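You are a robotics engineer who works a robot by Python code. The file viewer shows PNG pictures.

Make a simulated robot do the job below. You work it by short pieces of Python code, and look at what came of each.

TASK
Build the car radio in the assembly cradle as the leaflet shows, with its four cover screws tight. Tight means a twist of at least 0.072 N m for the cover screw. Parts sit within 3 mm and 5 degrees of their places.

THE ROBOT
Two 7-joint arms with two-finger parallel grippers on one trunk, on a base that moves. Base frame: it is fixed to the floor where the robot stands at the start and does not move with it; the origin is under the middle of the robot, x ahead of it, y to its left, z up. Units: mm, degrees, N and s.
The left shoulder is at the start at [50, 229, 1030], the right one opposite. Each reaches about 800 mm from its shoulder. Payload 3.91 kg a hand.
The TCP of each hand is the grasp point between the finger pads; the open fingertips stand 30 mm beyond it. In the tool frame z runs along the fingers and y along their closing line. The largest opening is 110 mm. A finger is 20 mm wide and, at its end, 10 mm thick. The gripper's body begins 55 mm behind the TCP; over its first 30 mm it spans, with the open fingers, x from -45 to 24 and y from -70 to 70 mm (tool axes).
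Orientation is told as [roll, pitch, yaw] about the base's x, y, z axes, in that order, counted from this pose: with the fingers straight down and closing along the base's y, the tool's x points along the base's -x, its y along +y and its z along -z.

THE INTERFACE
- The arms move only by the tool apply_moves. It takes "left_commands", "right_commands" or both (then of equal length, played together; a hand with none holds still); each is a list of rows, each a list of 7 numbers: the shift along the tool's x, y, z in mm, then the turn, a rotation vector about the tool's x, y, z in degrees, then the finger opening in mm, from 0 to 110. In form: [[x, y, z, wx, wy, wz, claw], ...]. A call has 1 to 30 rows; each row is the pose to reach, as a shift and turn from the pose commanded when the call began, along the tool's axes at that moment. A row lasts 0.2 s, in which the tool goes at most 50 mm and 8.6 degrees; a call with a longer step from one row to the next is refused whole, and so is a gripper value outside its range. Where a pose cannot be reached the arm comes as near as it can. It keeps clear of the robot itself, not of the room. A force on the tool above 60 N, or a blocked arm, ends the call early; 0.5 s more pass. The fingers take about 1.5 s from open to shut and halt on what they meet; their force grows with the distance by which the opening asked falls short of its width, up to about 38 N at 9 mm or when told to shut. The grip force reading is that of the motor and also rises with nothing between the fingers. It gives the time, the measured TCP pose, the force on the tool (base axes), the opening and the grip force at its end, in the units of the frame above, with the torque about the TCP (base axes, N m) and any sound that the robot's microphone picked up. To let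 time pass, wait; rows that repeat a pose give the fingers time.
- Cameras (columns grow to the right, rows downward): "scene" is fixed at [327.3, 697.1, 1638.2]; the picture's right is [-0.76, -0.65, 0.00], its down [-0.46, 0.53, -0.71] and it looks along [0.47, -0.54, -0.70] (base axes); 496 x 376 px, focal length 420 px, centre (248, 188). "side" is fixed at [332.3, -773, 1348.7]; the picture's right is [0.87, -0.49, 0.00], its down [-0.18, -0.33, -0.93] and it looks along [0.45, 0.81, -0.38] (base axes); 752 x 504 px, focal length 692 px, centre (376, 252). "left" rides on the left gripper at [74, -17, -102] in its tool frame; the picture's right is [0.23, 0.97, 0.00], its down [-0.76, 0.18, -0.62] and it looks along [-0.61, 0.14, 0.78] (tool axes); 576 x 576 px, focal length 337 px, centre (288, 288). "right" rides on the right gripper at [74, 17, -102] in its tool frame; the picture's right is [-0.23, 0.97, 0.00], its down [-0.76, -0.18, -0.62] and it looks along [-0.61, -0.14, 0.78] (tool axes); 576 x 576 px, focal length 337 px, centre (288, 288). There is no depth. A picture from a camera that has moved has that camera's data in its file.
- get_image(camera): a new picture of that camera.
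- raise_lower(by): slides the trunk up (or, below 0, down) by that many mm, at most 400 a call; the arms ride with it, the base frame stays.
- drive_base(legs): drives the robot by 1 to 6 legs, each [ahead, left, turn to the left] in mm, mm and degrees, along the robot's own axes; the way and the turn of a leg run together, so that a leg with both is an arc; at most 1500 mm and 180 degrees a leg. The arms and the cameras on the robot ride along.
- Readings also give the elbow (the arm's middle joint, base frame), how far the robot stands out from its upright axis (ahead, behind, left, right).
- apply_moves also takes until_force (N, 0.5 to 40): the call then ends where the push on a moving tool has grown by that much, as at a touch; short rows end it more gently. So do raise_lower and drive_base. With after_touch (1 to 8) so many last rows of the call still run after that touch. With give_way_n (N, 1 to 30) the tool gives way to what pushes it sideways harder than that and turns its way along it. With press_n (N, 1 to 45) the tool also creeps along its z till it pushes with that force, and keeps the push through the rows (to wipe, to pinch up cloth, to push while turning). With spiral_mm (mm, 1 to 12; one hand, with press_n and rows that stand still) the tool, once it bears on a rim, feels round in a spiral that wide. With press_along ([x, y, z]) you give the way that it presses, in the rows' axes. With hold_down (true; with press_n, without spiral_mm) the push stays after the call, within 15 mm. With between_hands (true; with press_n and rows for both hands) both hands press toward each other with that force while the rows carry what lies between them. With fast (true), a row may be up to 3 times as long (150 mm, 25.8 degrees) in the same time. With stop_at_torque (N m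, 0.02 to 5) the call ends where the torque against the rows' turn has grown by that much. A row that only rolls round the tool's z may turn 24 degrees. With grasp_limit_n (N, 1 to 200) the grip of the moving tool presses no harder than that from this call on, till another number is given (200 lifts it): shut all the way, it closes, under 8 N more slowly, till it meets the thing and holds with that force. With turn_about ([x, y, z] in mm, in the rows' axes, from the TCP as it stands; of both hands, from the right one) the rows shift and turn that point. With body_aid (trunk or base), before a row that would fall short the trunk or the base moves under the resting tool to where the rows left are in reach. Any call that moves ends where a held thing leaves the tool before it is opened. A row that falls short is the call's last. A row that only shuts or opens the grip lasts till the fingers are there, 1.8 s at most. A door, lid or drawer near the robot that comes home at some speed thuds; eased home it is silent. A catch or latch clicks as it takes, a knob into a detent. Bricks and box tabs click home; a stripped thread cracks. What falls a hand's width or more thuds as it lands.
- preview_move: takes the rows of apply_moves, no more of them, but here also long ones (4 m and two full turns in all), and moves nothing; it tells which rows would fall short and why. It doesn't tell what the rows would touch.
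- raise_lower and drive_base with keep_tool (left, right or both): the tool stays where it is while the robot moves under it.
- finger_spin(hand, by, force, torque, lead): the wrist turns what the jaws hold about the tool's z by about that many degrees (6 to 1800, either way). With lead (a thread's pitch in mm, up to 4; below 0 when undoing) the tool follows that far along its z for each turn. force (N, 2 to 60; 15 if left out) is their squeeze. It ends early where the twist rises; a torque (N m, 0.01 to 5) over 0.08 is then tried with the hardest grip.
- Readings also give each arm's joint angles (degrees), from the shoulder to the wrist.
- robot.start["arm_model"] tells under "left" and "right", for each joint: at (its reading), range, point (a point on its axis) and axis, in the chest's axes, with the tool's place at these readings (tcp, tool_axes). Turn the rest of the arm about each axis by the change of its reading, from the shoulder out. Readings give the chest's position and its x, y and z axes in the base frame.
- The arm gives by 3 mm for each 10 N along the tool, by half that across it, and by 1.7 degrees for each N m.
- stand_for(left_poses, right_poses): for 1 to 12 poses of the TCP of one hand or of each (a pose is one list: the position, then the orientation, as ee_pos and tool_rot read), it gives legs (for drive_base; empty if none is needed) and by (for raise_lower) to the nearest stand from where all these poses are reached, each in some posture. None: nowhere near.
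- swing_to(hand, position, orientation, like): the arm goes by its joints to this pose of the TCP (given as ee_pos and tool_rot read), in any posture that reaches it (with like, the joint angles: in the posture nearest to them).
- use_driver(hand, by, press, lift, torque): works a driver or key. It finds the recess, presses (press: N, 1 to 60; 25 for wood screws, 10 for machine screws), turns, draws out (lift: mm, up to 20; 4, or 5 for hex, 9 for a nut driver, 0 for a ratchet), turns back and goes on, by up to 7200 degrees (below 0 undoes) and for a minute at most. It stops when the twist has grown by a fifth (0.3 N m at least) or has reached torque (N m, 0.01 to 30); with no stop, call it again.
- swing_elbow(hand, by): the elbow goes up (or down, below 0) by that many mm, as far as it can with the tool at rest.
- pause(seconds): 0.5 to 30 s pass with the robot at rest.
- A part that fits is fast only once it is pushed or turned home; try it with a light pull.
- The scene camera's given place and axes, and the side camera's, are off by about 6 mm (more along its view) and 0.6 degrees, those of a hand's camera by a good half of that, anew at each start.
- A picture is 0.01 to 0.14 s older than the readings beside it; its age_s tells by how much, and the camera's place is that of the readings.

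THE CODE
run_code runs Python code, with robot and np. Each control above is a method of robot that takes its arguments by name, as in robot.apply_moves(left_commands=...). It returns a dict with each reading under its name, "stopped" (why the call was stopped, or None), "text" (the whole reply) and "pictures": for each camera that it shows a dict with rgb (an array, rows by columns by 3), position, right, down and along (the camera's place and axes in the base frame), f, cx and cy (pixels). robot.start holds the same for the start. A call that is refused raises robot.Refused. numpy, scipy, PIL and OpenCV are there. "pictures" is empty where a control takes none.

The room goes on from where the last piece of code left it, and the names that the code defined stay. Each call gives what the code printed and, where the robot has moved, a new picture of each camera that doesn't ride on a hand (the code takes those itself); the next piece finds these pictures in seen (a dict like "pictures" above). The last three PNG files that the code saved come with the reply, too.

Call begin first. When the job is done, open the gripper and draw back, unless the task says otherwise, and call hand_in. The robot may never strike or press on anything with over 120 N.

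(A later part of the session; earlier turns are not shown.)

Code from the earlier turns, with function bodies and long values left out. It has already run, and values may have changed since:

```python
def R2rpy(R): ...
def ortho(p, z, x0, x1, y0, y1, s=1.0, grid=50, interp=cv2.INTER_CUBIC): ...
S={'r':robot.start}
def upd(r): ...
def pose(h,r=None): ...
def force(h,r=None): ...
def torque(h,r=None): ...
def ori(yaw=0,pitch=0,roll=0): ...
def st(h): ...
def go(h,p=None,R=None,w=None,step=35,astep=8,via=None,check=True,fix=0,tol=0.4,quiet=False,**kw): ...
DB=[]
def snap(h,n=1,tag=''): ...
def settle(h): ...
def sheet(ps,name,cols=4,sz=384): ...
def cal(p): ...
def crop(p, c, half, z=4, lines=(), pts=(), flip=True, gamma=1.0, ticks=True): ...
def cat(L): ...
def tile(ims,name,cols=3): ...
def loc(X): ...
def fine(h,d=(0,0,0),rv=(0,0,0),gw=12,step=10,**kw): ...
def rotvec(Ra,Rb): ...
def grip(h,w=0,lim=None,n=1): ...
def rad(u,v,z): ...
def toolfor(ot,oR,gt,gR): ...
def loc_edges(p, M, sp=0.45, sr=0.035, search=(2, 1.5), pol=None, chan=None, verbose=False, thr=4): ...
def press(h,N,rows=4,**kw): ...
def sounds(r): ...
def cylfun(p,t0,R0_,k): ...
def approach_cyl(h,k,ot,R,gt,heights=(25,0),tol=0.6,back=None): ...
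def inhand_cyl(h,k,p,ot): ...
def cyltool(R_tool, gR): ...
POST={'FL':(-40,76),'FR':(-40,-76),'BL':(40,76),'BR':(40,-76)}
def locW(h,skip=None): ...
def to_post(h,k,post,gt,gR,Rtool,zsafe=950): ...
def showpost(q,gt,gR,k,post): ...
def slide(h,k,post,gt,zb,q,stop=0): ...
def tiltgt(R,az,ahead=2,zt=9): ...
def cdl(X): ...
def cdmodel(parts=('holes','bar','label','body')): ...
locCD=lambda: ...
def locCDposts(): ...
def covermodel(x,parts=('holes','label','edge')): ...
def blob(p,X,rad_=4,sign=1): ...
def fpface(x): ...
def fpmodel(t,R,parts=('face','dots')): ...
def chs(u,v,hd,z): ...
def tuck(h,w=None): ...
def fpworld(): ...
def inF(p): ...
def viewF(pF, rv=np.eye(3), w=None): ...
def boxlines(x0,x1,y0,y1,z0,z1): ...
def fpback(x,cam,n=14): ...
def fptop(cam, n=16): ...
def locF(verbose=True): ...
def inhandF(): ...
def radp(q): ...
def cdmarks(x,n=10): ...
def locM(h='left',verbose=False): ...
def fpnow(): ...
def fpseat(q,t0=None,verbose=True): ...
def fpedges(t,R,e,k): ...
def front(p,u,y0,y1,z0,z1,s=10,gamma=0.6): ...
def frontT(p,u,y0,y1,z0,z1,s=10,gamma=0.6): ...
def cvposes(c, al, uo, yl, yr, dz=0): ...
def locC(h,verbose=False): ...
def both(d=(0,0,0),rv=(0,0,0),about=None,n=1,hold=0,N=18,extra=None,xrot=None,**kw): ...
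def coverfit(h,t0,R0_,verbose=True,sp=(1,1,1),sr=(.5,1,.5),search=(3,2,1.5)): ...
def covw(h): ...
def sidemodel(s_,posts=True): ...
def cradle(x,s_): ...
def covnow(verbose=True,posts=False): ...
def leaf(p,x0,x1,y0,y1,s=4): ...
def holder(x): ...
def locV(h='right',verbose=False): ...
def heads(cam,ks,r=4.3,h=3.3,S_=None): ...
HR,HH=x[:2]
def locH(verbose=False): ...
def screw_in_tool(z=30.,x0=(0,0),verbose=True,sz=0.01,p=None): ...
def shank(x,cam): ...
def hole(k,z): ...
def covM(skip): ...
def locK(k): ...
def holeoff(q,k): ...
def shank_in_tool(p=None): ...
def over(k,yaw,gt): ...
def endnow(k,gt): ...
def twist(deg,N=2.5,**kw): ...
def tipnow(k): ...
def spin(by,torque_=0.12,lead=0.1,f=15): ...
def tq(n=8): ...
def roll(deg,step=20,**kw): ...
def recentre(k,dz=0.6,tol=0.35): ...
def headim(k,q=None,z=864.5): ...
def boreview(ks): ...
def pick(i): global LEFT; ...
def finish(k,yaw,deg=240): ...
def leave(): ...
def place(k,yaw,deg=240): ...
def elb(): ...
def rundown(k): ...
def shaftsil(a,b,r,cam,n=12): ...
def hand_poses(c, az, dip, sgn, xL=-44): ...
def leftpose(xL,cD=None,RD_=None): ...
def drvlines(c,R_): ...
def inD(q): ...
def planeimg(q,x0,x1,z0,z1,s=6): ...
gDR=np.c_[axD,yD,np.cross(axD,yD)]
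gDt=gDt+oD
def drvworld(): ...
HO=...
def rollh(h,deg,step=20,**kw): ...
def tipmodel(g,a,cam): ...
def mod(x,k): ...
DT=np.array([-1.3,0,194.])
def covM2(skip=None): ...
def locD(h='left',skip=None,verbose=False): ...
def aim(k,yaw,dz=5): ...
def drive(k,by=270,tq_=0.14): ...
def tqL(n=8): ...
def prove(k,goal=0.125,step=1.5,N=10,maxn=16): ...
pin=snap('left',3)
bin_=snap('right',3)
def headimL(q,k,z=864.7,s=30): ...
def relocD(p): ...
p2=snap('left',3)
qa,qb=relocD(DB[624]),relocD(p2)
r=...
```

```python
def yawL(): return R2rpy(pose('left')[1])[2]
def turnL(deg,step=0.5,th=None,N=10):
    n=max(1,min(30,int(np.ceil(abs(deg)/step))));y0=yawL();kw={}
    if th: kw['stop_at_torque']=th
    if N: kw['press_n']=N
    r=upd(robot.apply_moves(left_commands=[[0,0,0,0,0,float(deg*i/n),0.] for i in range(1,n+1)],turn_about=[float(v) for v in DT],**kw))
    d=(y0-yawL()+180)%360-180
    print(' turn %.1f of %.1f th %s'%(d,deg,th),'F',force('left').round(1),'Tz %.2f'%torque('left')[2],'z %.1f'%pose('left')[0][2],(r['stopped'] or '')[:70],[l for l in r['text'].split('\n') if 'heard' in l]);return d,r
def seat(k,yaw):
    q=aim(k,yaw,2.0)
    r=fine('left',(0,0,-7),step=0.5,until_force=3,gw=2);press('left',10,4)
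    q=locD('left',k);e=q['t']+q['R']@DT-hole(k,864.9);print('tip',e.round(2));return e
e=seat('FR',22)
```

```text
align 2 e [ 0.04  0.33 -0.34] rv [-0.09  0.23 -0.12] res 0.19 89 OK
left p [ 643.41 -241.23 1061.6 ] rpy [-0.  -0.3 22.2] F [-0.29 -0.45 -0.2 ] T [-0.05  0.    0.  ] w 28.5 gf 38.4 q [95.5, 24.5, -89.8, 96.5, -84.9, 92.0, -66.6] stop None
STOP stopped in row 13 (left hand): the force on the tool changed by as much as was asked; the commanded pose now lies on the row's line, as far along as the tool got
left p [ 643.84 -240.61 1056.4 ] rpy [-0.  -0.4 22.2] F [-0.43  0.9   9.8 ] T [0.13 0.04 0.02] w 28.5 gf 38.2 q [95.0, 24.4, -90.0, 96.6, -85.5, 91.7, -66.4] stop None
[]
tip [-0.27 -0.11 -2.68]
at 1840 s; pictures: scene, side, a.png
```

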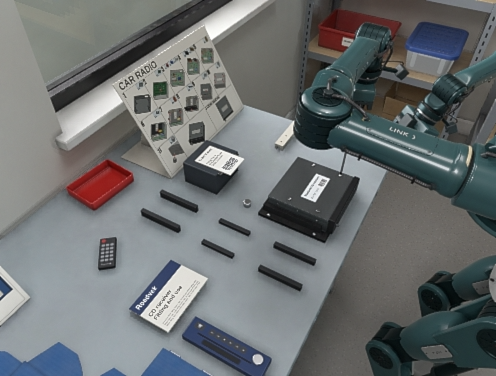

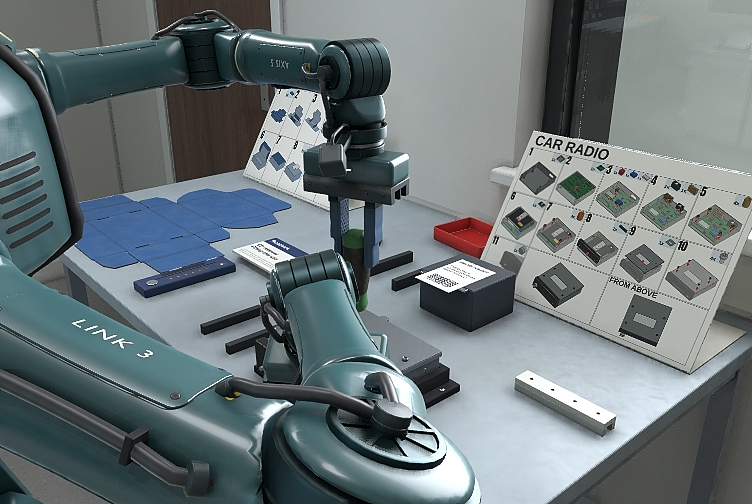

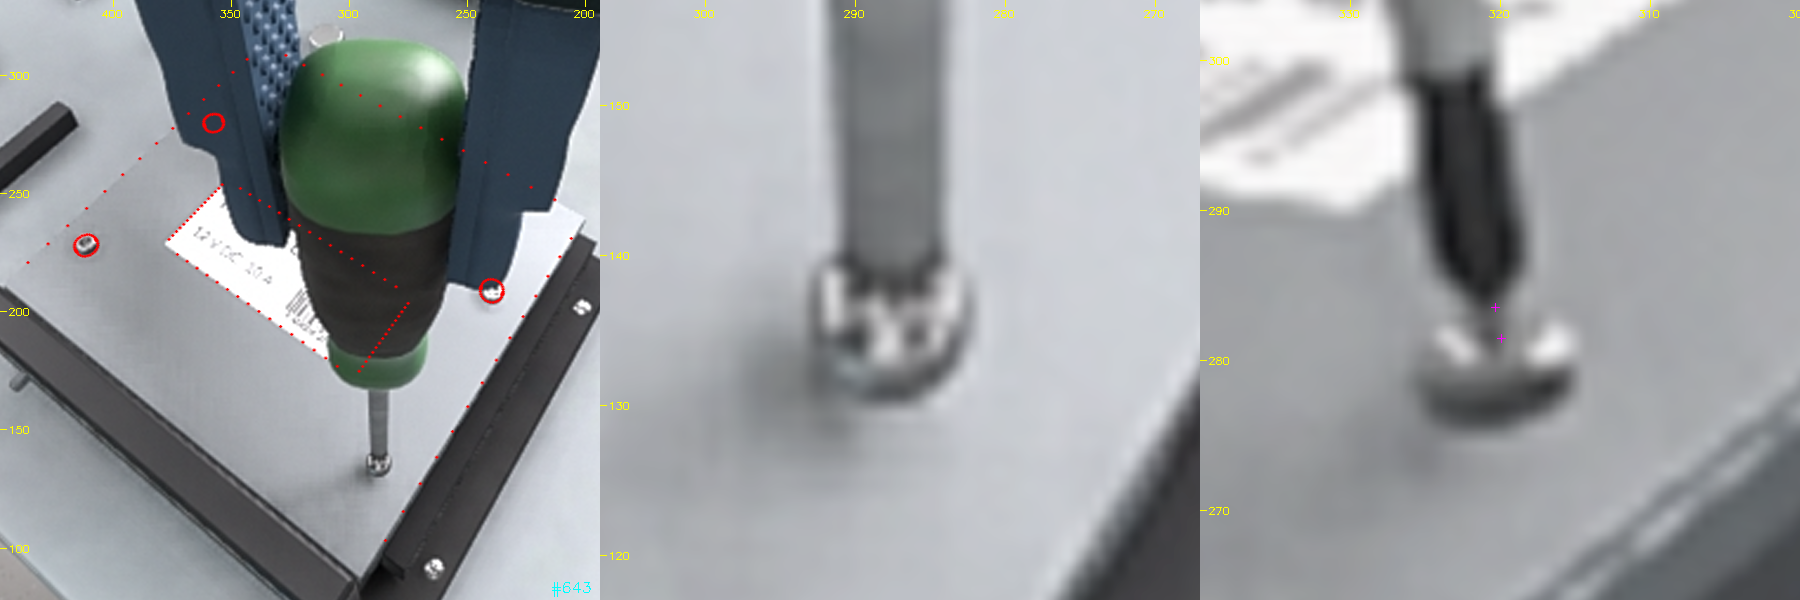

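```python
d,r=turnL(15,0.5,0.10);print(r['stopped'])
T,F=tqL(8);print('held',T)
```

```text
turn 2.4 of 15.0 th 0.1 F [0.6 0.4 0. ] Tz 0.04 z 1056.3 stopped in row 6 (left hand): the torque grew by the amount asked; the []
stopped in row 6 (left hand): the torque grew by the amount asked; the commanded pose is now the measured one
held 0.08597078069769068
at 1847 s; pictures: scene, side
```

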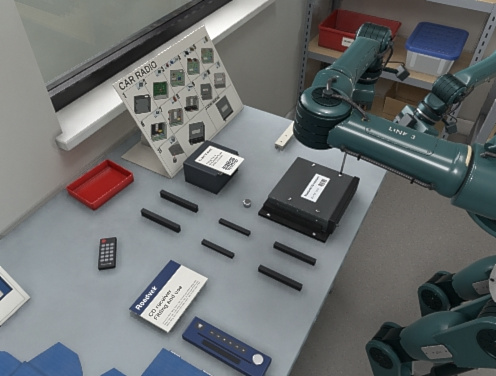

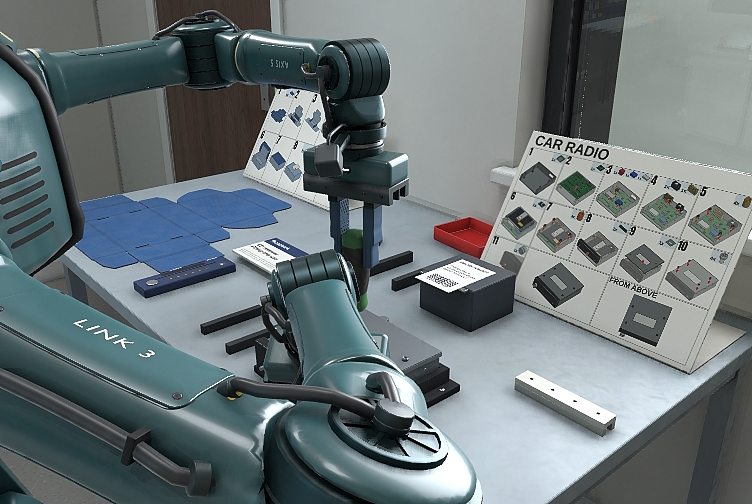

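```python
d,r=turnL(-1.2,0.4);T,F=tqL(8);print('unloaded',T)
d,r=turnL(12,0.4,0.14+max(0,-T)-max(T,0))
T,F=tqL(10);print('held',T)
```

```text
turn -0.8 of -1.2 th None F [-0.6  0.4 10.2] Tz 0.01 z 1056.3  []
unloaded -0.010635002019849602
 turn 1.2 of 12.0 th 0.1506350020198496 F [-1.1 -0.2 -0.8] Tz 0.07 z 1056.4 stopped in row 5 (left hand): the torque grew by the amount asked; the []
held 0.06825375329119818
at 1859 s; pictures: scene, side
```

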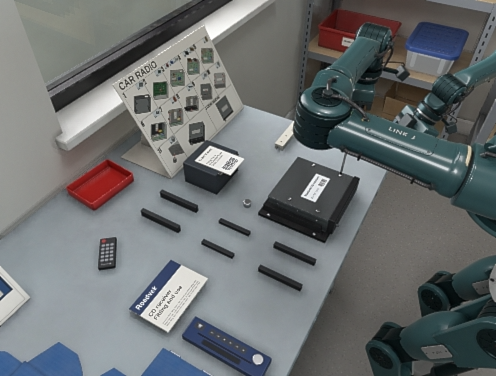

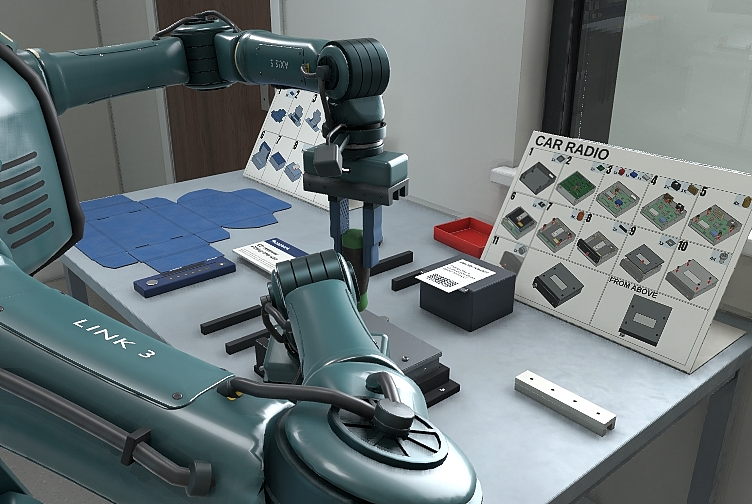

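```python
def gauge(k,th=0.13):
    press('left',10,4);T,F=tqL(8)
    if T>0.025: turnL(-1.2,0.4);T,F=tqL(8)
    print('start twist %.3f'%T)
    d,r=turnL(15,0.5,th-T)
    T1,F=tqL(8);q=locD('left',k);print('held %.3f'%T1,'tip',(q['t']+q['R']@DT-hole(k,864.9)).round(2));return d,bool(r['stopped'])
def liftoff():
    turnL(-0.8,0.4,N=0);r=fine('left',(0,0,16),step=2);sounds(r)
liftoff()
q=aim('BL',130);r=drive('BL')
print(gauge('BL'))
```

```text
turn -0.7 of -0.8 th None F [-0.8  0.2  2.5] Tz 0.02 z 1056.5  []
[]
 align 1 e [0.3  0.22 0.19] rv [ 0.17 -0.07 -0.02] res 0.32 162 OK
left p [ 725.61  -88.57 1063.7 ] rpy [  0.2   0.1 130. ] F [-0.37 -0.33 -0.2 ] T [0. 0. 0.] w 28.5 gf 37.5 q [97.2, 48.5, -92.1, 98.2, -84.7, 92.4, 19.0] stop None
['turned: 99.0', 'stopped: the twist has grown']
left p [ 724.3   -86.47 1056.7 ] rpy [-0.8 -0.1 18.9] F [-0.94  0.39  0.  ] T [-0.01  0.08  0.  ] w 28.5 gf 37.9 q [92.7, 49.4, -87.2, 99.4, -87.5, 93.7, -91.8] stop the twist has grown
tip [ 0.59 -0.71 -2.49]
left p [ 723.46  -85.58 1055.5 ] rpy [-0.7 -0.2 18.9] F [-0.84  1.39  9.8 ] T [ 0.13  0.08 -0.03] w 28.5 gf 37.6 q [92.5, 49.3, -87.2, 99.4, -87.7, 93.7, -91.7] stop None
[]
start twist -0.010
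 turn 8.1 of 15.0 th 0.13954406646392423 F [-0.7  1.1 -1.1] Tz -0.01 z 1055.5 stopped in row 18 (left hand): the torque grew by the amount asked; th []
held 0.060 tip [ 0.66 -0.82 -2.61]
(np.float64(8.099999999999994), True)
at 1903 s; pictures: scene, side, a.png
```

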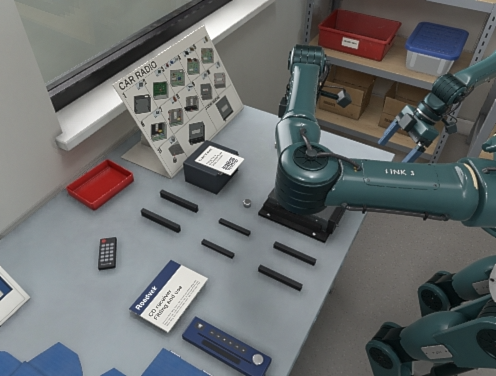

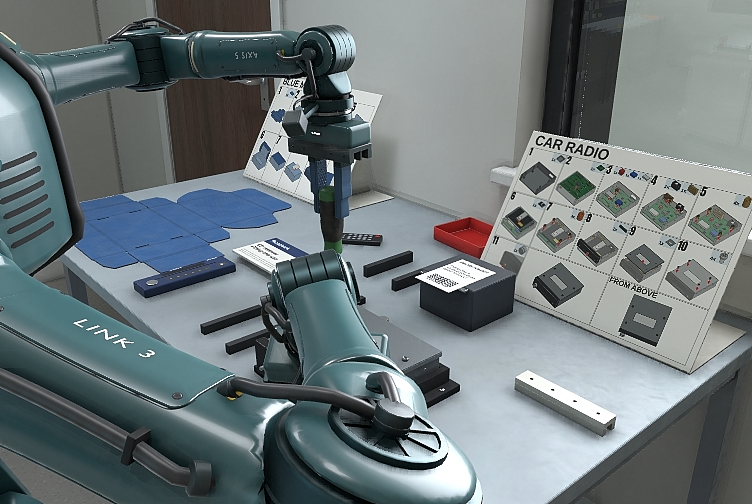

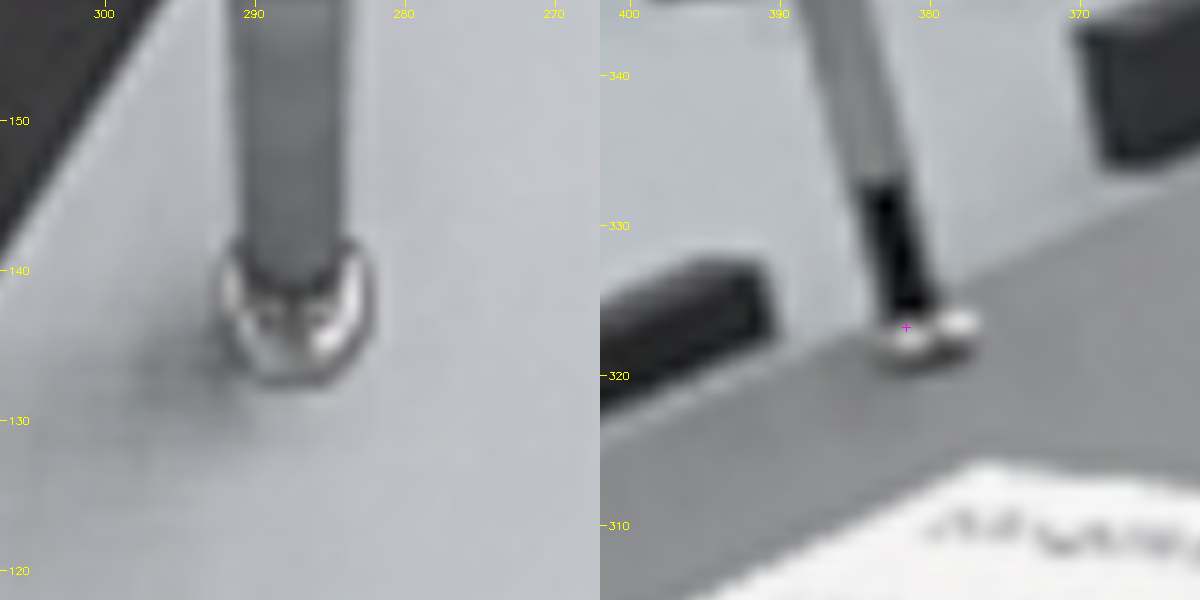

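```python
print(gauge('BL'))
liftoff()
q=aim('BR',130);r=drive('BR')
print(gauge('BR'));print(gauge('BR'))
```

```text
left p [ 723.18  -85.43 1055.4 ] rpy [-0.7 -0.4 10.9] F [-1.35  0.37  8.7 ] T [0.16 0.1  0.06] w 28.5 gf 38.0 q [92.2, 49.4, -86.8, 99.6, -88.0, 93.8, -99.5] stop None
[]
 turn -0.8 of -1.2 th None F [-0.5  0.9  9.5] Tz 0.00 z 1056.1  []
start twist -0.008
 turn 1.6 of 15.0 th 0.1382190028594356 F [ 0.4  0.  -0.9] Tz 0.03 z 1056.2 stopped in row 5 (left hand): the torque grew by the amount asked; the []
held 0.039 tip [ 0.97 -0.85 -2.45]
(np.float64(1.5999999999999943), True)
 turn -0.5 of -0.8 th None F [ 0.2 -0.6  0.1] Tz 0.02 z 1056.7  []
[]
 align 1 e [-0.42 -0.14 -0.1 ] rv [ 0.15 -0.09 -0.47] res 0.35 122 OK
left p [ 727.65 -240.37 1063.6 ] rpy [  0.2   0.1 130.5] F [0.35 0.23 0.2 ] T [ 0.01 -0.02 -0.02] w 28.5 gf 38.3 q [95.0, 21.8, -89.2, 77.5, -85.9, 93.4, 25.5] stop None
['turned: 40.0', 'stopped: the twist has grown']
left p [ 726.74 -241.82 1057.1 ] rpy [ 0.2  0.1 53.7] F [-0.22 -0.06  0.5 ] T [ 0.08 -0.01  0.03] w 28.5 gf 37.8 q [93.2, 21.7, -87.9, 77.8, -87.5, 93.9, -50.8] stop the twist has grown
tip [-0.02 -0.6  -2.39]
left p [ 726.43 -241.35 1057.1 ] rpy [ 0.   0.2 53.7] F [-1.08  0.73  9.7 ] T [0.06 0.11 0.02] w 28.5 gf 37.9 q [93.1, 21.8, -87.9, 77.8, -87.7, 93.8, -50.9] stop None
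[]
start twist 0.011
 turn 2.4 of 15.0 th 0.11918368024413645 F [0.5 0.1 0.5] Tz 0.05 z 1056.5 stopped in row 6 (left hand): the torque grew by the amount asked; the []
held -0.000 tip [-0.21 -0.43 -3.  ]
(np.float64(2.3999999999999773), True)
left p [ 724.39 -240.32 1056.5 ] rpy [-0.1  0.2 51.3] F [1.24 0.57 9.  ] T [0.11 0.05 0.01] w 28.5 gf 37.9 q [93.1, 21.9, -87.8, 78.0, -87.7, 93.7, -53.2] stop None
[]
start twist 0.001
 turn 2.7 of 15.0 th 0.12925813136710748 F [-0.3  0.3 -0.4] Tz 0.01 z 1057.0 stopped in row 7 (left hand): the torque grew by the amount asked; the []
held 0.072 tip [-0.09 -0.52 -2.63]
(np.float64(2.6999999999999886), True)
at 1972 s; pictures: scene, side, a.png
```

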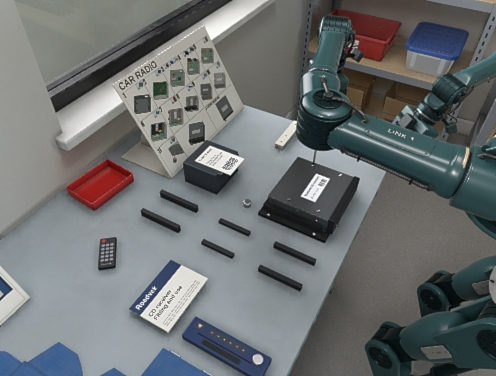

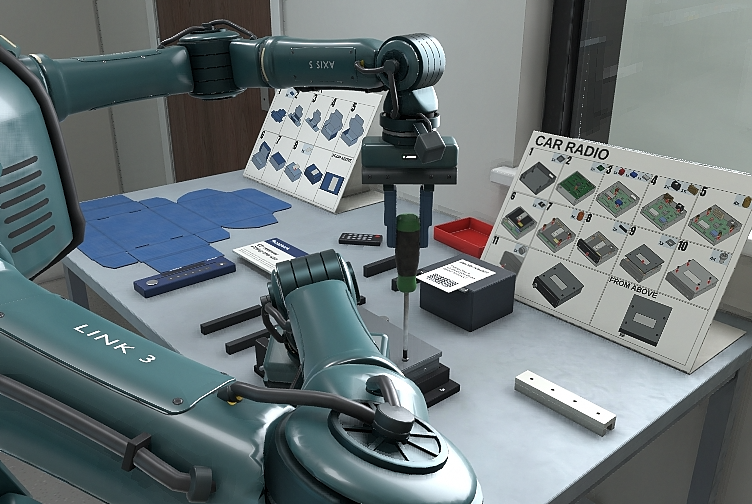

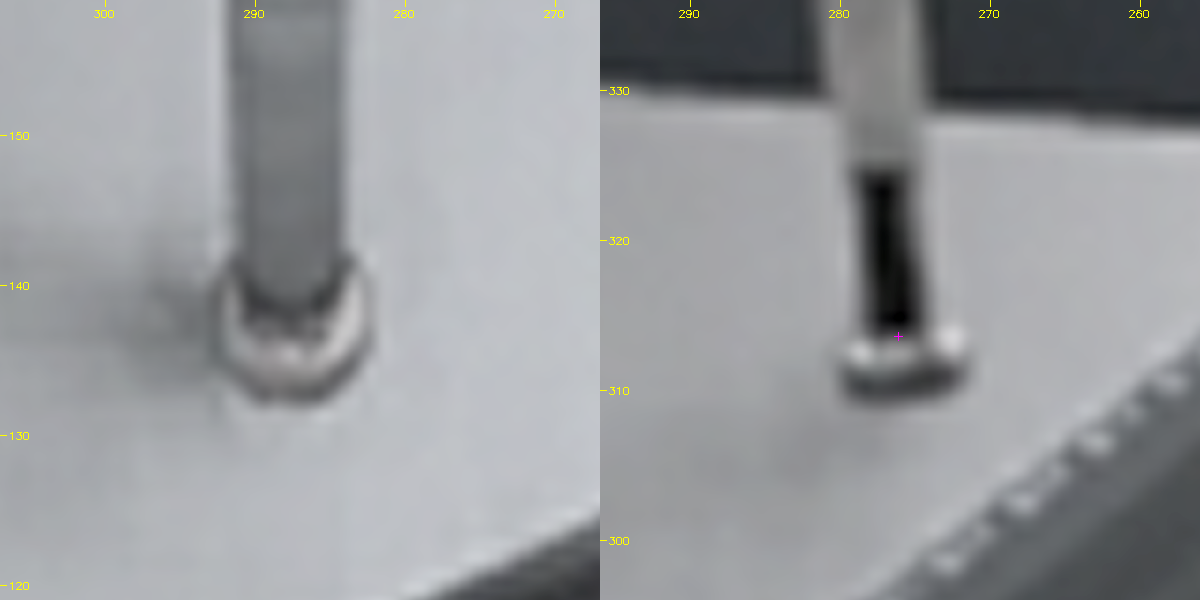

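```python
print(gauge('BR',0.14))
liftoff()
q=aim('FL',130);r=drive('FL')
print(gauge('FL'));print(gauge('FL',0.14))
```

```text
left p [ 724.72 -240.19 1057.  ] rpy [-0.3  0.2 48.8] F [0.16 0.27 9.6 ] T [0.11 0.1  0.08] w 28.5 gf 38.2 q [93.0, 22.0, -87.7, 78.3, -87.8, 93.7, -55.7] stop None
[]
 turn -1.1 of -1.2 th None F [-0.4  0.1  9.6] Tz -0.03 z 1056.7  []
start twist -0.013
 turn 5.4 of 15.0 th 0.15338597396221698 F [ 0.  -0.4 -0.6] Tz 0.14 z 1056.5 stopped in row 12 (left hand): the torque grew by the amount asked; th []
held 0.031 tip [-0.18 -0.69 -2.78]
(np.float64(5.400000000000034), True)
 turn -0.6 of -0.8 th None F [0.2 0.8 2.4] Tz 0.01 z 1056.5  []
[]
 align 1 e [-0.2  -0.23 -0.79] rv [ 0.1  -0.21 -0.24] res 0.34 85 OK
left p [ 647.56  -87.11 1064.3 ] rpy [  0.2   0.  130.2] F [-0.41 -0.02 -1.1 ] T [ 0.    0.01 -0.05] w 28.5 gf 38.3 q [96.9, 52.9, -88.4, 115.8, -82.9, 94.4, 32.7] stop None
['turned: 54.0', 'stopped: the twist has grown']
left p [ 646.38  -86.88 1056.5 ] rpy [-0.4  0.4  6.5] F [-0.1   0.53 -1.1 ] T [-0.01 -0.03  0.03] w 28.5 gf 37.9 q [90.2, 53.3, -81.9, 116.4, -85.8, 96.9, -90.8] stop the twist has grown
tip [ 0.75 -0.31 -2.73]
left p [ 646.22  -87.15 1056.5 ] rpy [-0.3  0.3  6.6] F [0.45 0.22 9.3 ] T [ 0.07  0.03 -0.05] w 28.5 gf 37.5 q [90.1, 53.2, -81.9, 116.4, -85.9, 97.0, -90.8] stop None
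[]
start twist 0.020
 turn 2.8 of 15.0 th 0.10995561884523271 F [-0.6 -0.3  0. ] Tz 0.07 z 1055.8 stopped in row 6 (left hand): the torque grew by the amount asked; the []
held 0.101 tip [ 0.52 -0.2  -2.42]
(np.float64(2.799999999999983), True)
left p [ 646.95  -87.09 1055.8 ] rpy [-0.3  0.6  3.8] F [-0.8   0.06  8.5 ] T [0.07 0.06 0.05] w 28.5 gf 37.9 q [89.9, 53.2, -81.7, 116.0, -85.8, 97.1, -93.8] stop None
[]
 turn -0.8 of -1.2 th None F [-0.5  0.3  8.2] Tz -0.01 z 1055.8  []
start twist 0.000
 turn 1.2 of 15.0 th 0.13963279132276996 F [ 0.4  0.1 -0.7] Tz 0.09 z 1057.2 stopped in row 5 (left hand): the torque grew by the amount asked; the []
held 0.057 tip [ 0.56 -0.07 -1.93]
(np.float64(1.1999999999999886), True)
at 2050 s; pictures: scene, side, a.png
```

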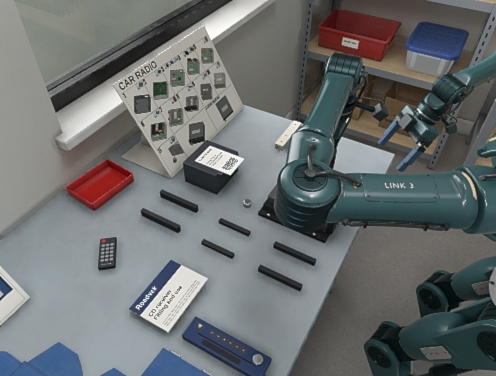

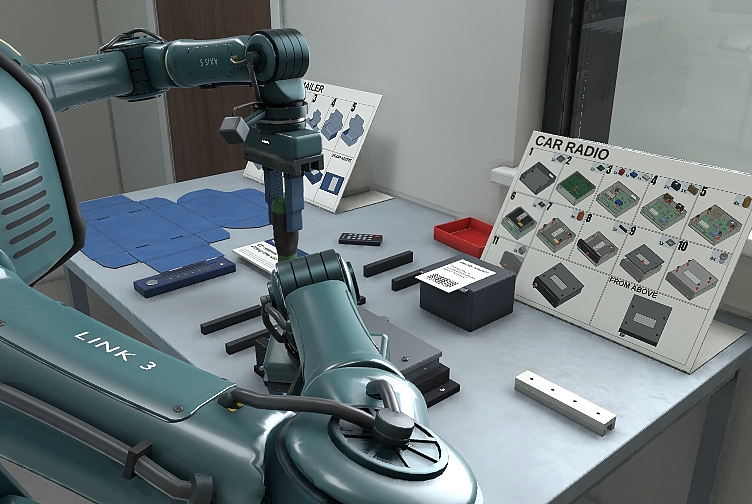

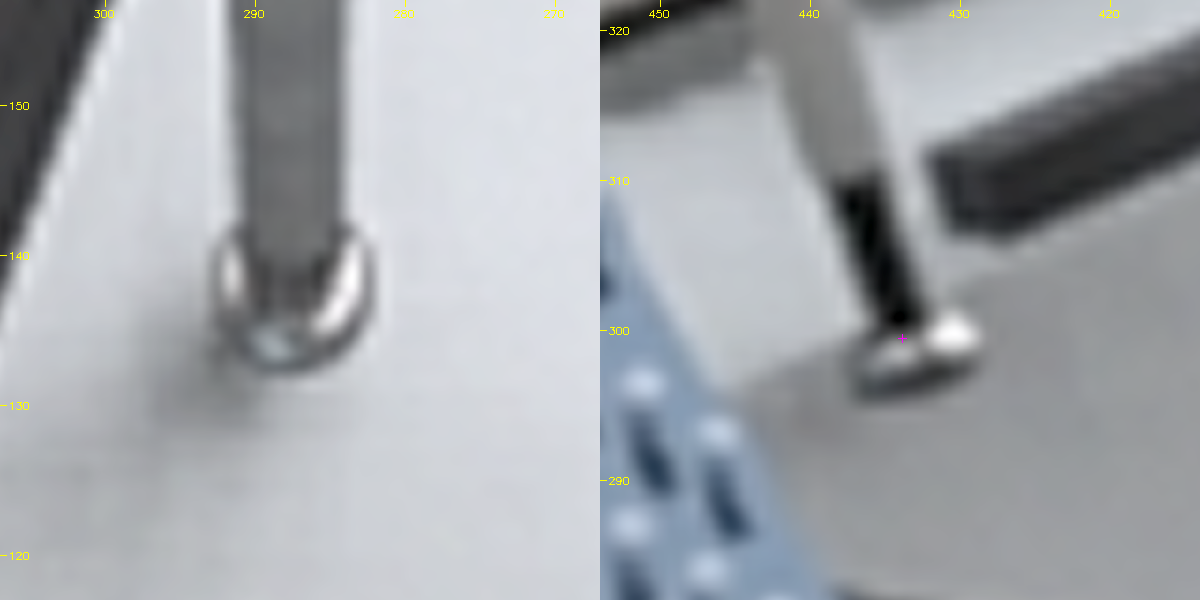

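```python
def hold_test(k,goal=0.105,N=20,step=0.8,maxn=14):
    r=upd(robot.apply_moves(left_commands=[[0,0,0,0,0,0,0.]]*4,press_n=N,hold_down=True))
    y0=yawL();L=[]
    for i in range(maxn):
        r=upd(robot.apply_moves(left_commands=[[0,0,0,0,0,step,0.]],press_n=N,hold_down=True,turn_about=[float(v) for v in DT]))
        hs=[l for l in r['text'].split('\n') if 'heard' in l or 'stopped' in l]
        T,F=tqL(5);L.append((round(float((y0-yawL()+180)%360-180),1),round(float(T),3)))
        if hs: print(hs);break
        if T>goal:
            T,F=tqL(14);L.append(('again',round(float(T),3)))
            if T>goal-0.01: break
    print(k,L,F.round(1));return T
T=hold_test('FL')
```

```text
FL [(0.8, 0.059), (1.5, 0.064), (2.3, 0.082), (3.0, 0.126), ('again', 0.126)] [-0.9  1.  18.5]
at 2071 s; pictures: scene, side
```

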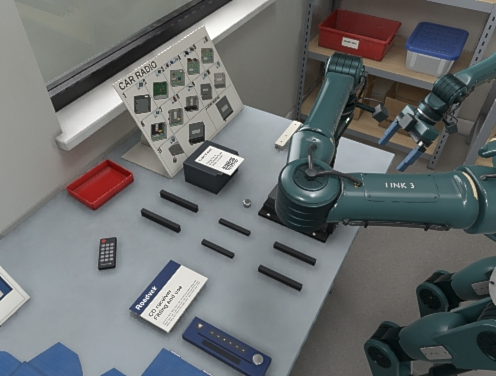

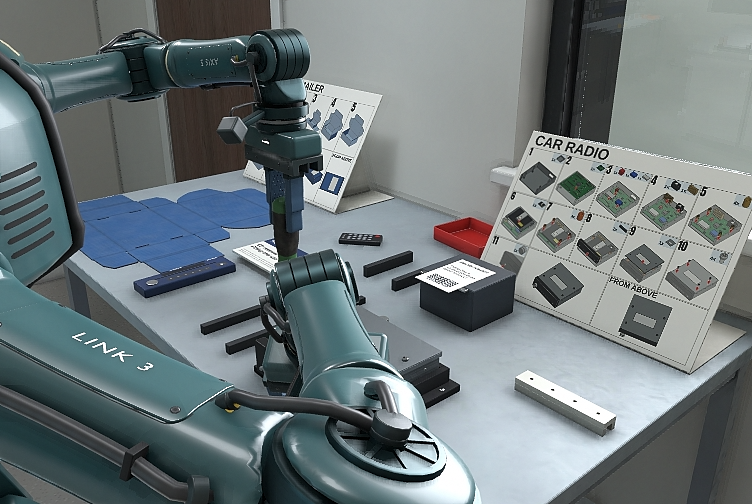

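```python
RES={'FL':T}
def liftoff():
    turnL(-1.2,0.4,N=0);r=fine('left',(0,0,20),step=2);sounds(r)
for k,yw in (('BL',12.5),('BR',46.5),('FR',22)):
    liftoff()
    e=seat(k,yw)
    if e[2]>-2: print('not in recess');break
    RES[k]=hold_test(k,maxn=22)
print(RES)
```

```text
turn -1.0 of -1.2 th None F [-0.2  0.9 18.3] Tz -0.02 z 1056.3  []
[]
 align 1 e [0.37 0.42 0.33] rv [ 0.16 -0.25  0.09] res 0.44 149 OK
left p [ 725.49  -87.12 1060.6 ] rpy [-0.1  0.3 12.4] F [ 0.28  0.35 -1.  ] T [-0.01 -0.01 -0.02] w 28.5 gf 37.6 q [89.6, 48.2, -80.9, 98.2, -88.7, 98.7, -98.3] stop None
STOP stopped in row 13 (left hand): the force on the tool changed by as much as was asked; the commanded pose now lies on the row's line, as far along as the tool got
left p [ 723.3   -87.39 1056.6 ] rpy [-0.5 -0.5 12.5] F [-0.27  0.67  9.9 ] T [ 0.1   0.02 -0.02] w 28.5 gf 38.3 q [89.0, 48.7, -81.0, 99.3, -89.8, 97.7, -97.8] stop None
[]
tip [ 1.37 -0.82 -2.58]
BL [(0.8, 0.046), (1.8, 0.016), (2.3, 0.039), (3.3, 0.031), (3.8, 0.049), (4.7, 0.03), (5.5, 0.036), (6.3, 0.058), (7.2, 0.046), (7.9, 0.087), (8.8, 0.082), (9.6, 0.091), (10.4, 0.058), (10.9, 0.146), ('again', 0.113)] [-0.7  0.9 20.2]
 turn -0.9 of -1.2 th None F [ 0.1  0.6 20.5] Tz -0.02 z 1056.7  []
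[]
 align 2 e [ 0.44 -0.24  0.15] rv [-0.06 -0.05  0.14] res 0.25 157 OK
left p [ 724.68 -240.38 1060.3 ] rpy [ 0.1  0.  46.3] F [-0.22 -0.06 -0.8 ] T [ 0.01 -0.02  0.02] w 28.5 gf 37.8 q [90.6, 21.4, -81.9, 78.0, -91.2, 98.2, -58.0] stop None
STOP stopped in row 14 (left hand): the force on the tool changed by as much as was asked; the commanded pose now lies on the row's line, as far along as the tool got
left p [ 725.19 -239.87 1056.4 ] rpy [-0.3 -0.3 46.3] F [0.14 0.18 9.5 ] T [ 0.08 -0.04 -0.01] w 28.5 gf 37.6 q [90.1, 21.5, -82.3, 78.1, -91.9, 97.6, -58.0] stop None
[]
tip [ 1.49  0.16 -2.6 ]
BR [(0.5, 0.04), (1.5, 0.031), (2.1, 0.048), (3.0, 0.102), (3.7, 0.07), (4.3, 0.022), (5.4, 0.033), (5.9, 0.051), (6.9, 0.069), (7.7, 0.091), (8.7, 0.079), (9.2, 0.064), (10.2, 0.094), (10.8, 0.08), (11.7, 0.079), (12.6, 0.059), (13.5, 0.081), (13.9, 0.129), ('again', 0.105)] [-0.7  0.8 19.4]
 turn -0.6 of -1.2 th None F [-1.3  0.6 20.3] Tz -0.05 z 1056.2  []
[]
 align 1 e [-0.2  -0.17 -0.18] rv [-0.02 -0.1  -0.02] res 0.23 94 OK
left p [ 644.77 -240.08 1060.9 ] rpy [ 0.   0.2 22. ] F [-0.82 -0.55 -0.9 ] T [-0.   -0.02  0.03] w 28.5 gf 37.9 q [89.7, 24.1, -81.1, 96.0, -89.2, 98.9, -66.8] stop None
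STOP stopped in row 14 (left hand): the force on the tool changed by as much as was asked; the commanded pose now lies on the row's line, as far along as the tool got
left p [ 644.88 -240.   1055.  ] rpy [-0.2 -0.2 22. ] F [-0.57  0.73 10.7 ] T [0.08 0.01 0.  ] w 28.5 gf 38.3 q [89.2, 24.2, -81.4, 96.4, -90.0, 98.3, -66.6] stop None
[]
tip [ 1.1  -0.2  -3.17]
FR [(0.4, 0.03), (1.5, 0.058), (2.4, 0.045), (2.9, 0.064), (3.7, 0.123), ('again', 0.1)] [-0.7  1.1 19.3]
{'FL': np.float64(0.1263091743887219), 'BL': np.float64(0.11333622498320033), 'BR': np.float64(0.10502193400219209), 'FR': np.float64(0.09999864677071885)}
at 2246 s; pictures: scene, side, a.png
```

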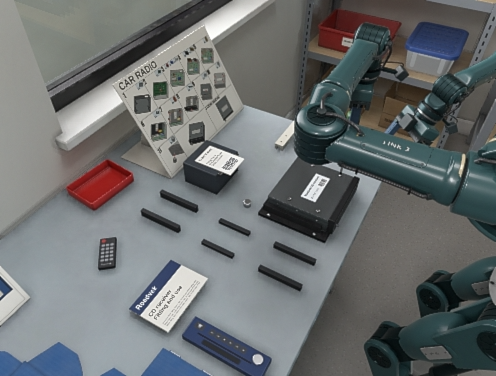

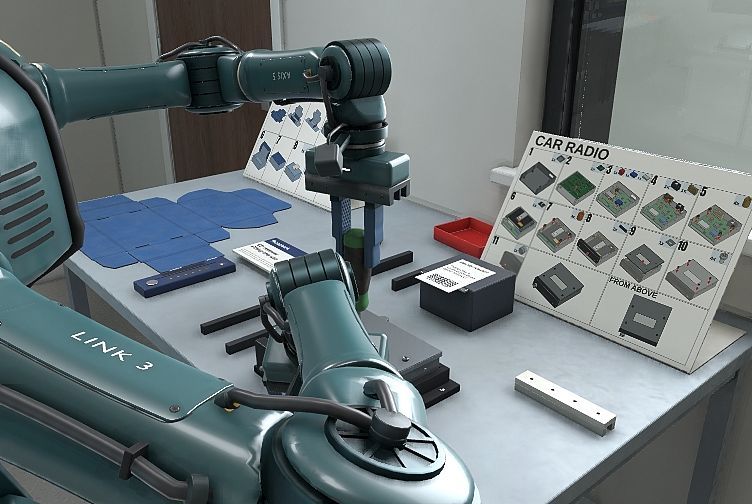

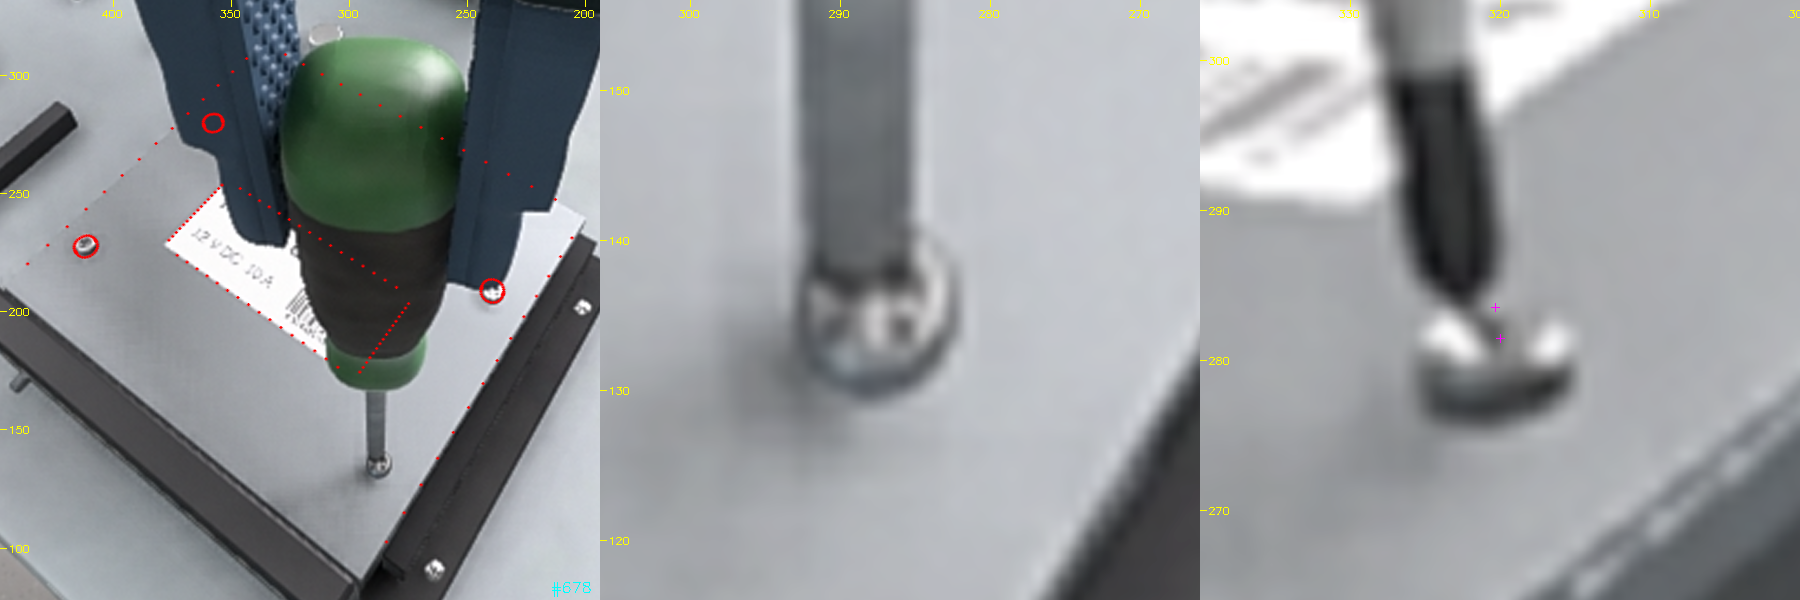

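```python
liftoff()
fine('left',(0,0,30),step=10)
tR,RRt=HO['r'];tL,RLt=HO['l']
go('right',[520,-400,1020],None,w=58);go('right',[540,-400,1130],RRt)
go('left',[690,-210,1112],ori(110));go('left',tL,RLt);settle('left')
go('right',tR-RRt[:,2]*75,RRt);settle('right')
ql=cal(snap('left',2));qr=cal(snap('right',2));print(ql['t']-tL,rotvec(RLt,ql['R']),qr['t']-tR+RRt[:,2]*75)
cD=ql['t']+ql['R']@[-0.5,0,44.3];zL=ql['R'][:,2];yD=-ql['R'][:,0];RD=np.c_[zL,yD,np.cross(zL,yD)]
tile([crop(ql,(288,220),150,2.5,lines=drvlines(cD,RD)),crop(qr,(288,170),170,2.2,lines=drvlines(cD,RD))],'a')
```

```text
turn -0.7 of -1.2 th None F [-0.2  0.5 20.5] Tz -0.03 z 1055.5  []
[]
right p [ 517.67 -398.38 1021.9 ] rpy [  0.3 -27.9  41.9] F [-0.16  0.75  0.  ] T [ 0.    0.01 -0.01] w 57.5 gf 0.0 q [83.1, 59.3, -85.3, 130.2, -98.3, 63.9, -169.3] stop None
right p [ 540.26 -399.16 1128.7 ] rpy [ -0.5 -45.   30.3] F [-0.37  0.18  0.7 ] T [ 0.01 -0.   -0.01] w 57.5 gf 0.0 q [89.2, 63.8, -75.8, 134.5, -99.4, 58.4, -154.1] stop None
left p [ 689.98 -209.62 1113.2 ] rpy [  0.2   0.3 110.1] F [ 0.65  0.18 -0.8 ] T [ 0.01 -0.03  0.02] w 28.5 gf 37.7 q [98.1, 28.3, -83.2, 89.8, -82.9, 100.3, 11.9] stop None
left p [ 647.86 -246.52 1110.9 ] rpy [ 40.9   0.1 120.1] F [-0.88  0.18 -0.6 ] T [-0.03 -0.03  0.01] w 28.5 gf 38.1 q [84.9, 28.4, -72.4, 79.3, -56.9, 94.9, 15.5] stop None
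right p [ 567.6  -298.48 1143.5 ] rpy [  0.2 -45.   30. ] F [0.37 0.33 0.3 ] T [-0.03  0.01  0.03] w 57.5 gf 0.1 q [92.7, 40.6, -77.3, 130.9, -110.0, 66.4, -133.7] stop None
[ 0.1   0.85 -1.43] [ 0.08 -0.18 -0.12] [ 2.46 -3.49 -1.33]
at 2260 s; pictures: scene, side, a.png
```

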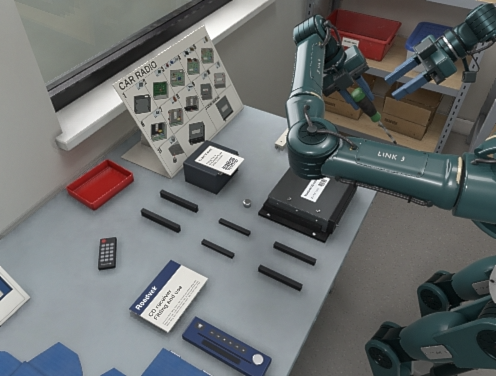

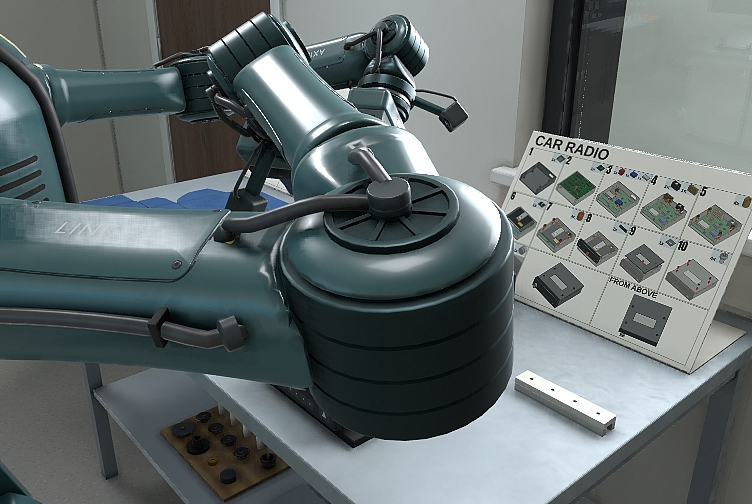

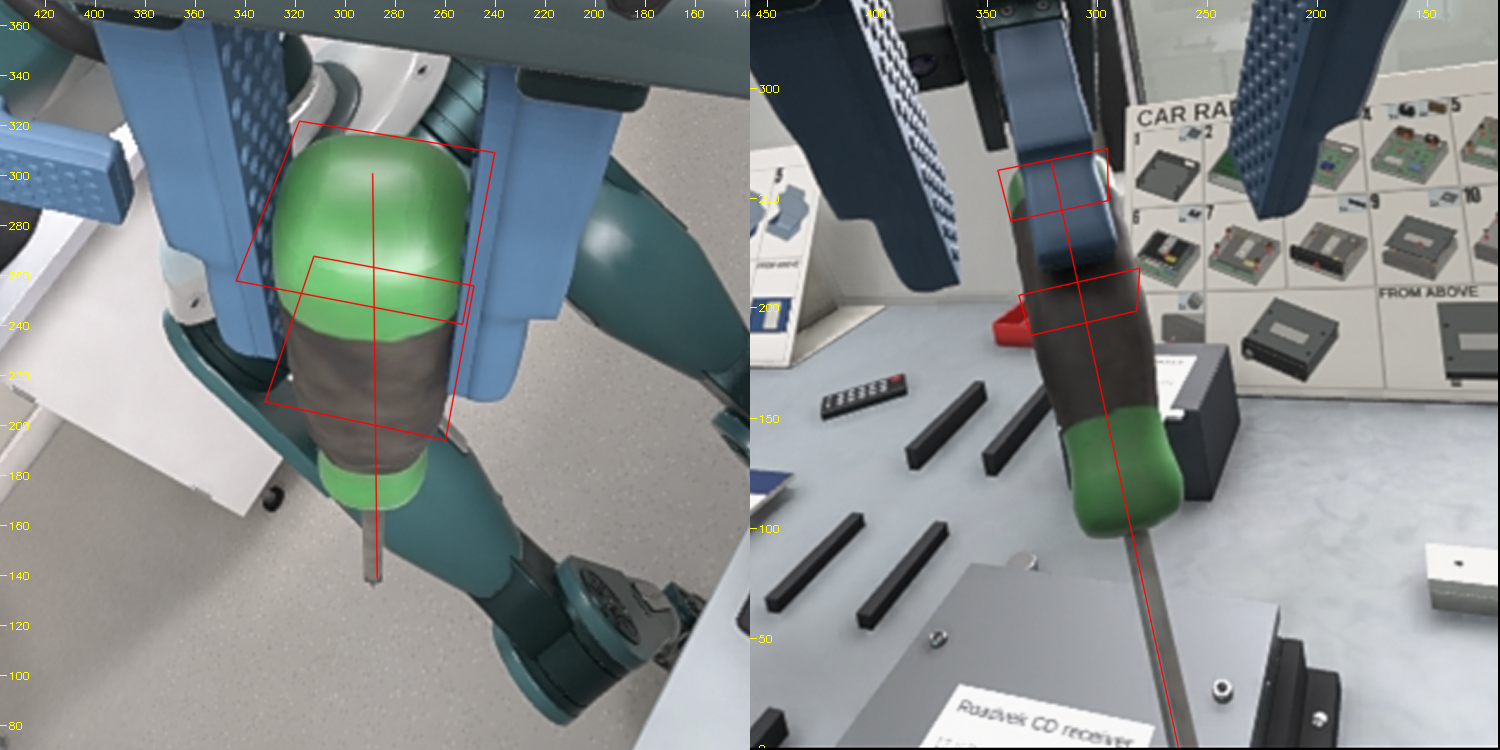

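```python
t,R=toolfor(cD,RD,gDt,gDR)
for back in (50,0):
    qr=cal(snap('right'));r=fine('right',t-R[:,2]*back-qr['t'],rotvec(qr['R'],R),step=6,until_force=3)
    if r['stopped']: break
qr=cal(snap('right',2));print(R.T@(qr['t']-t),rotvec(qr['R'],R))
if not r['stopped']:
    grip('right',0,200,2);st('left')
    if 30<S['r']['right_width']<35:
        grip('left',54);st('right')
        r=fine('left',-pose('left')[1][:,2]*70,step=8);st('left')
        p=snap('right',2);sheet([DB[604],p],'a',2,576)
```

```text
[-0.01 -0.3  -0.28] [-0.07  0.18  0.02]
right p [ 610.89 -267.93 1090.6 ] rpy [ -0.5 -45.6  30.4] F [-0.19  1.06  0.9 ] T [-0.03  0.02  0.02] w 32.2 gf 37.9 q [86.5, 32.1, -83.3, 123.0, -122.2, 62.6, -132.2] stop None
left p [ 647.8 -246.3 1110.7] rpy [ 40.8   0.3 120.2] F [-0.18  0.14 -1.4 ] T [ 0.02 -0.04  0.01] w 28.5 gf 38.2 q [84.5, 28.5, -72.6, 79.5, -57.3, 94.5, 15.2] stop None
left p [ 647.03 -246.55 1111.3 ] rpy [ 40.8   0.3 120.2] F [-0.37 -0.33  0.5 ] T [ 0.    0.01 -0.02] w 54.4 gf 0.1 q [84.5, 28.5, -72.6, 79.7, -57.3, 94.4, 15.3] stop None
right p [ 610.97 -268.05 1090.3 ] rpy [ -0.5 -45.6  30.4] F [-0.16  0.24 -0.1 ] T [ 0.03 -0.04 -0.02] w 32.2 gf 38.3 q [86.5, 32.1, -83.3, 123.0, -122.2, 62.6, -132.2] stop None
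left p [ 687.12 -222.3  1166.  ] rpy [ 40.8   0.3 120.2] F [-0.33 -0.14  0.1 ] T [ 0.03 -0.04  0.  ] w 54.4 gf 0.0 q [90.3, 27.3, -70.5, 68.4, -54.8, 104.0, 11.6] stop None
at 2268 s; pictures: scene, side, a.png
```

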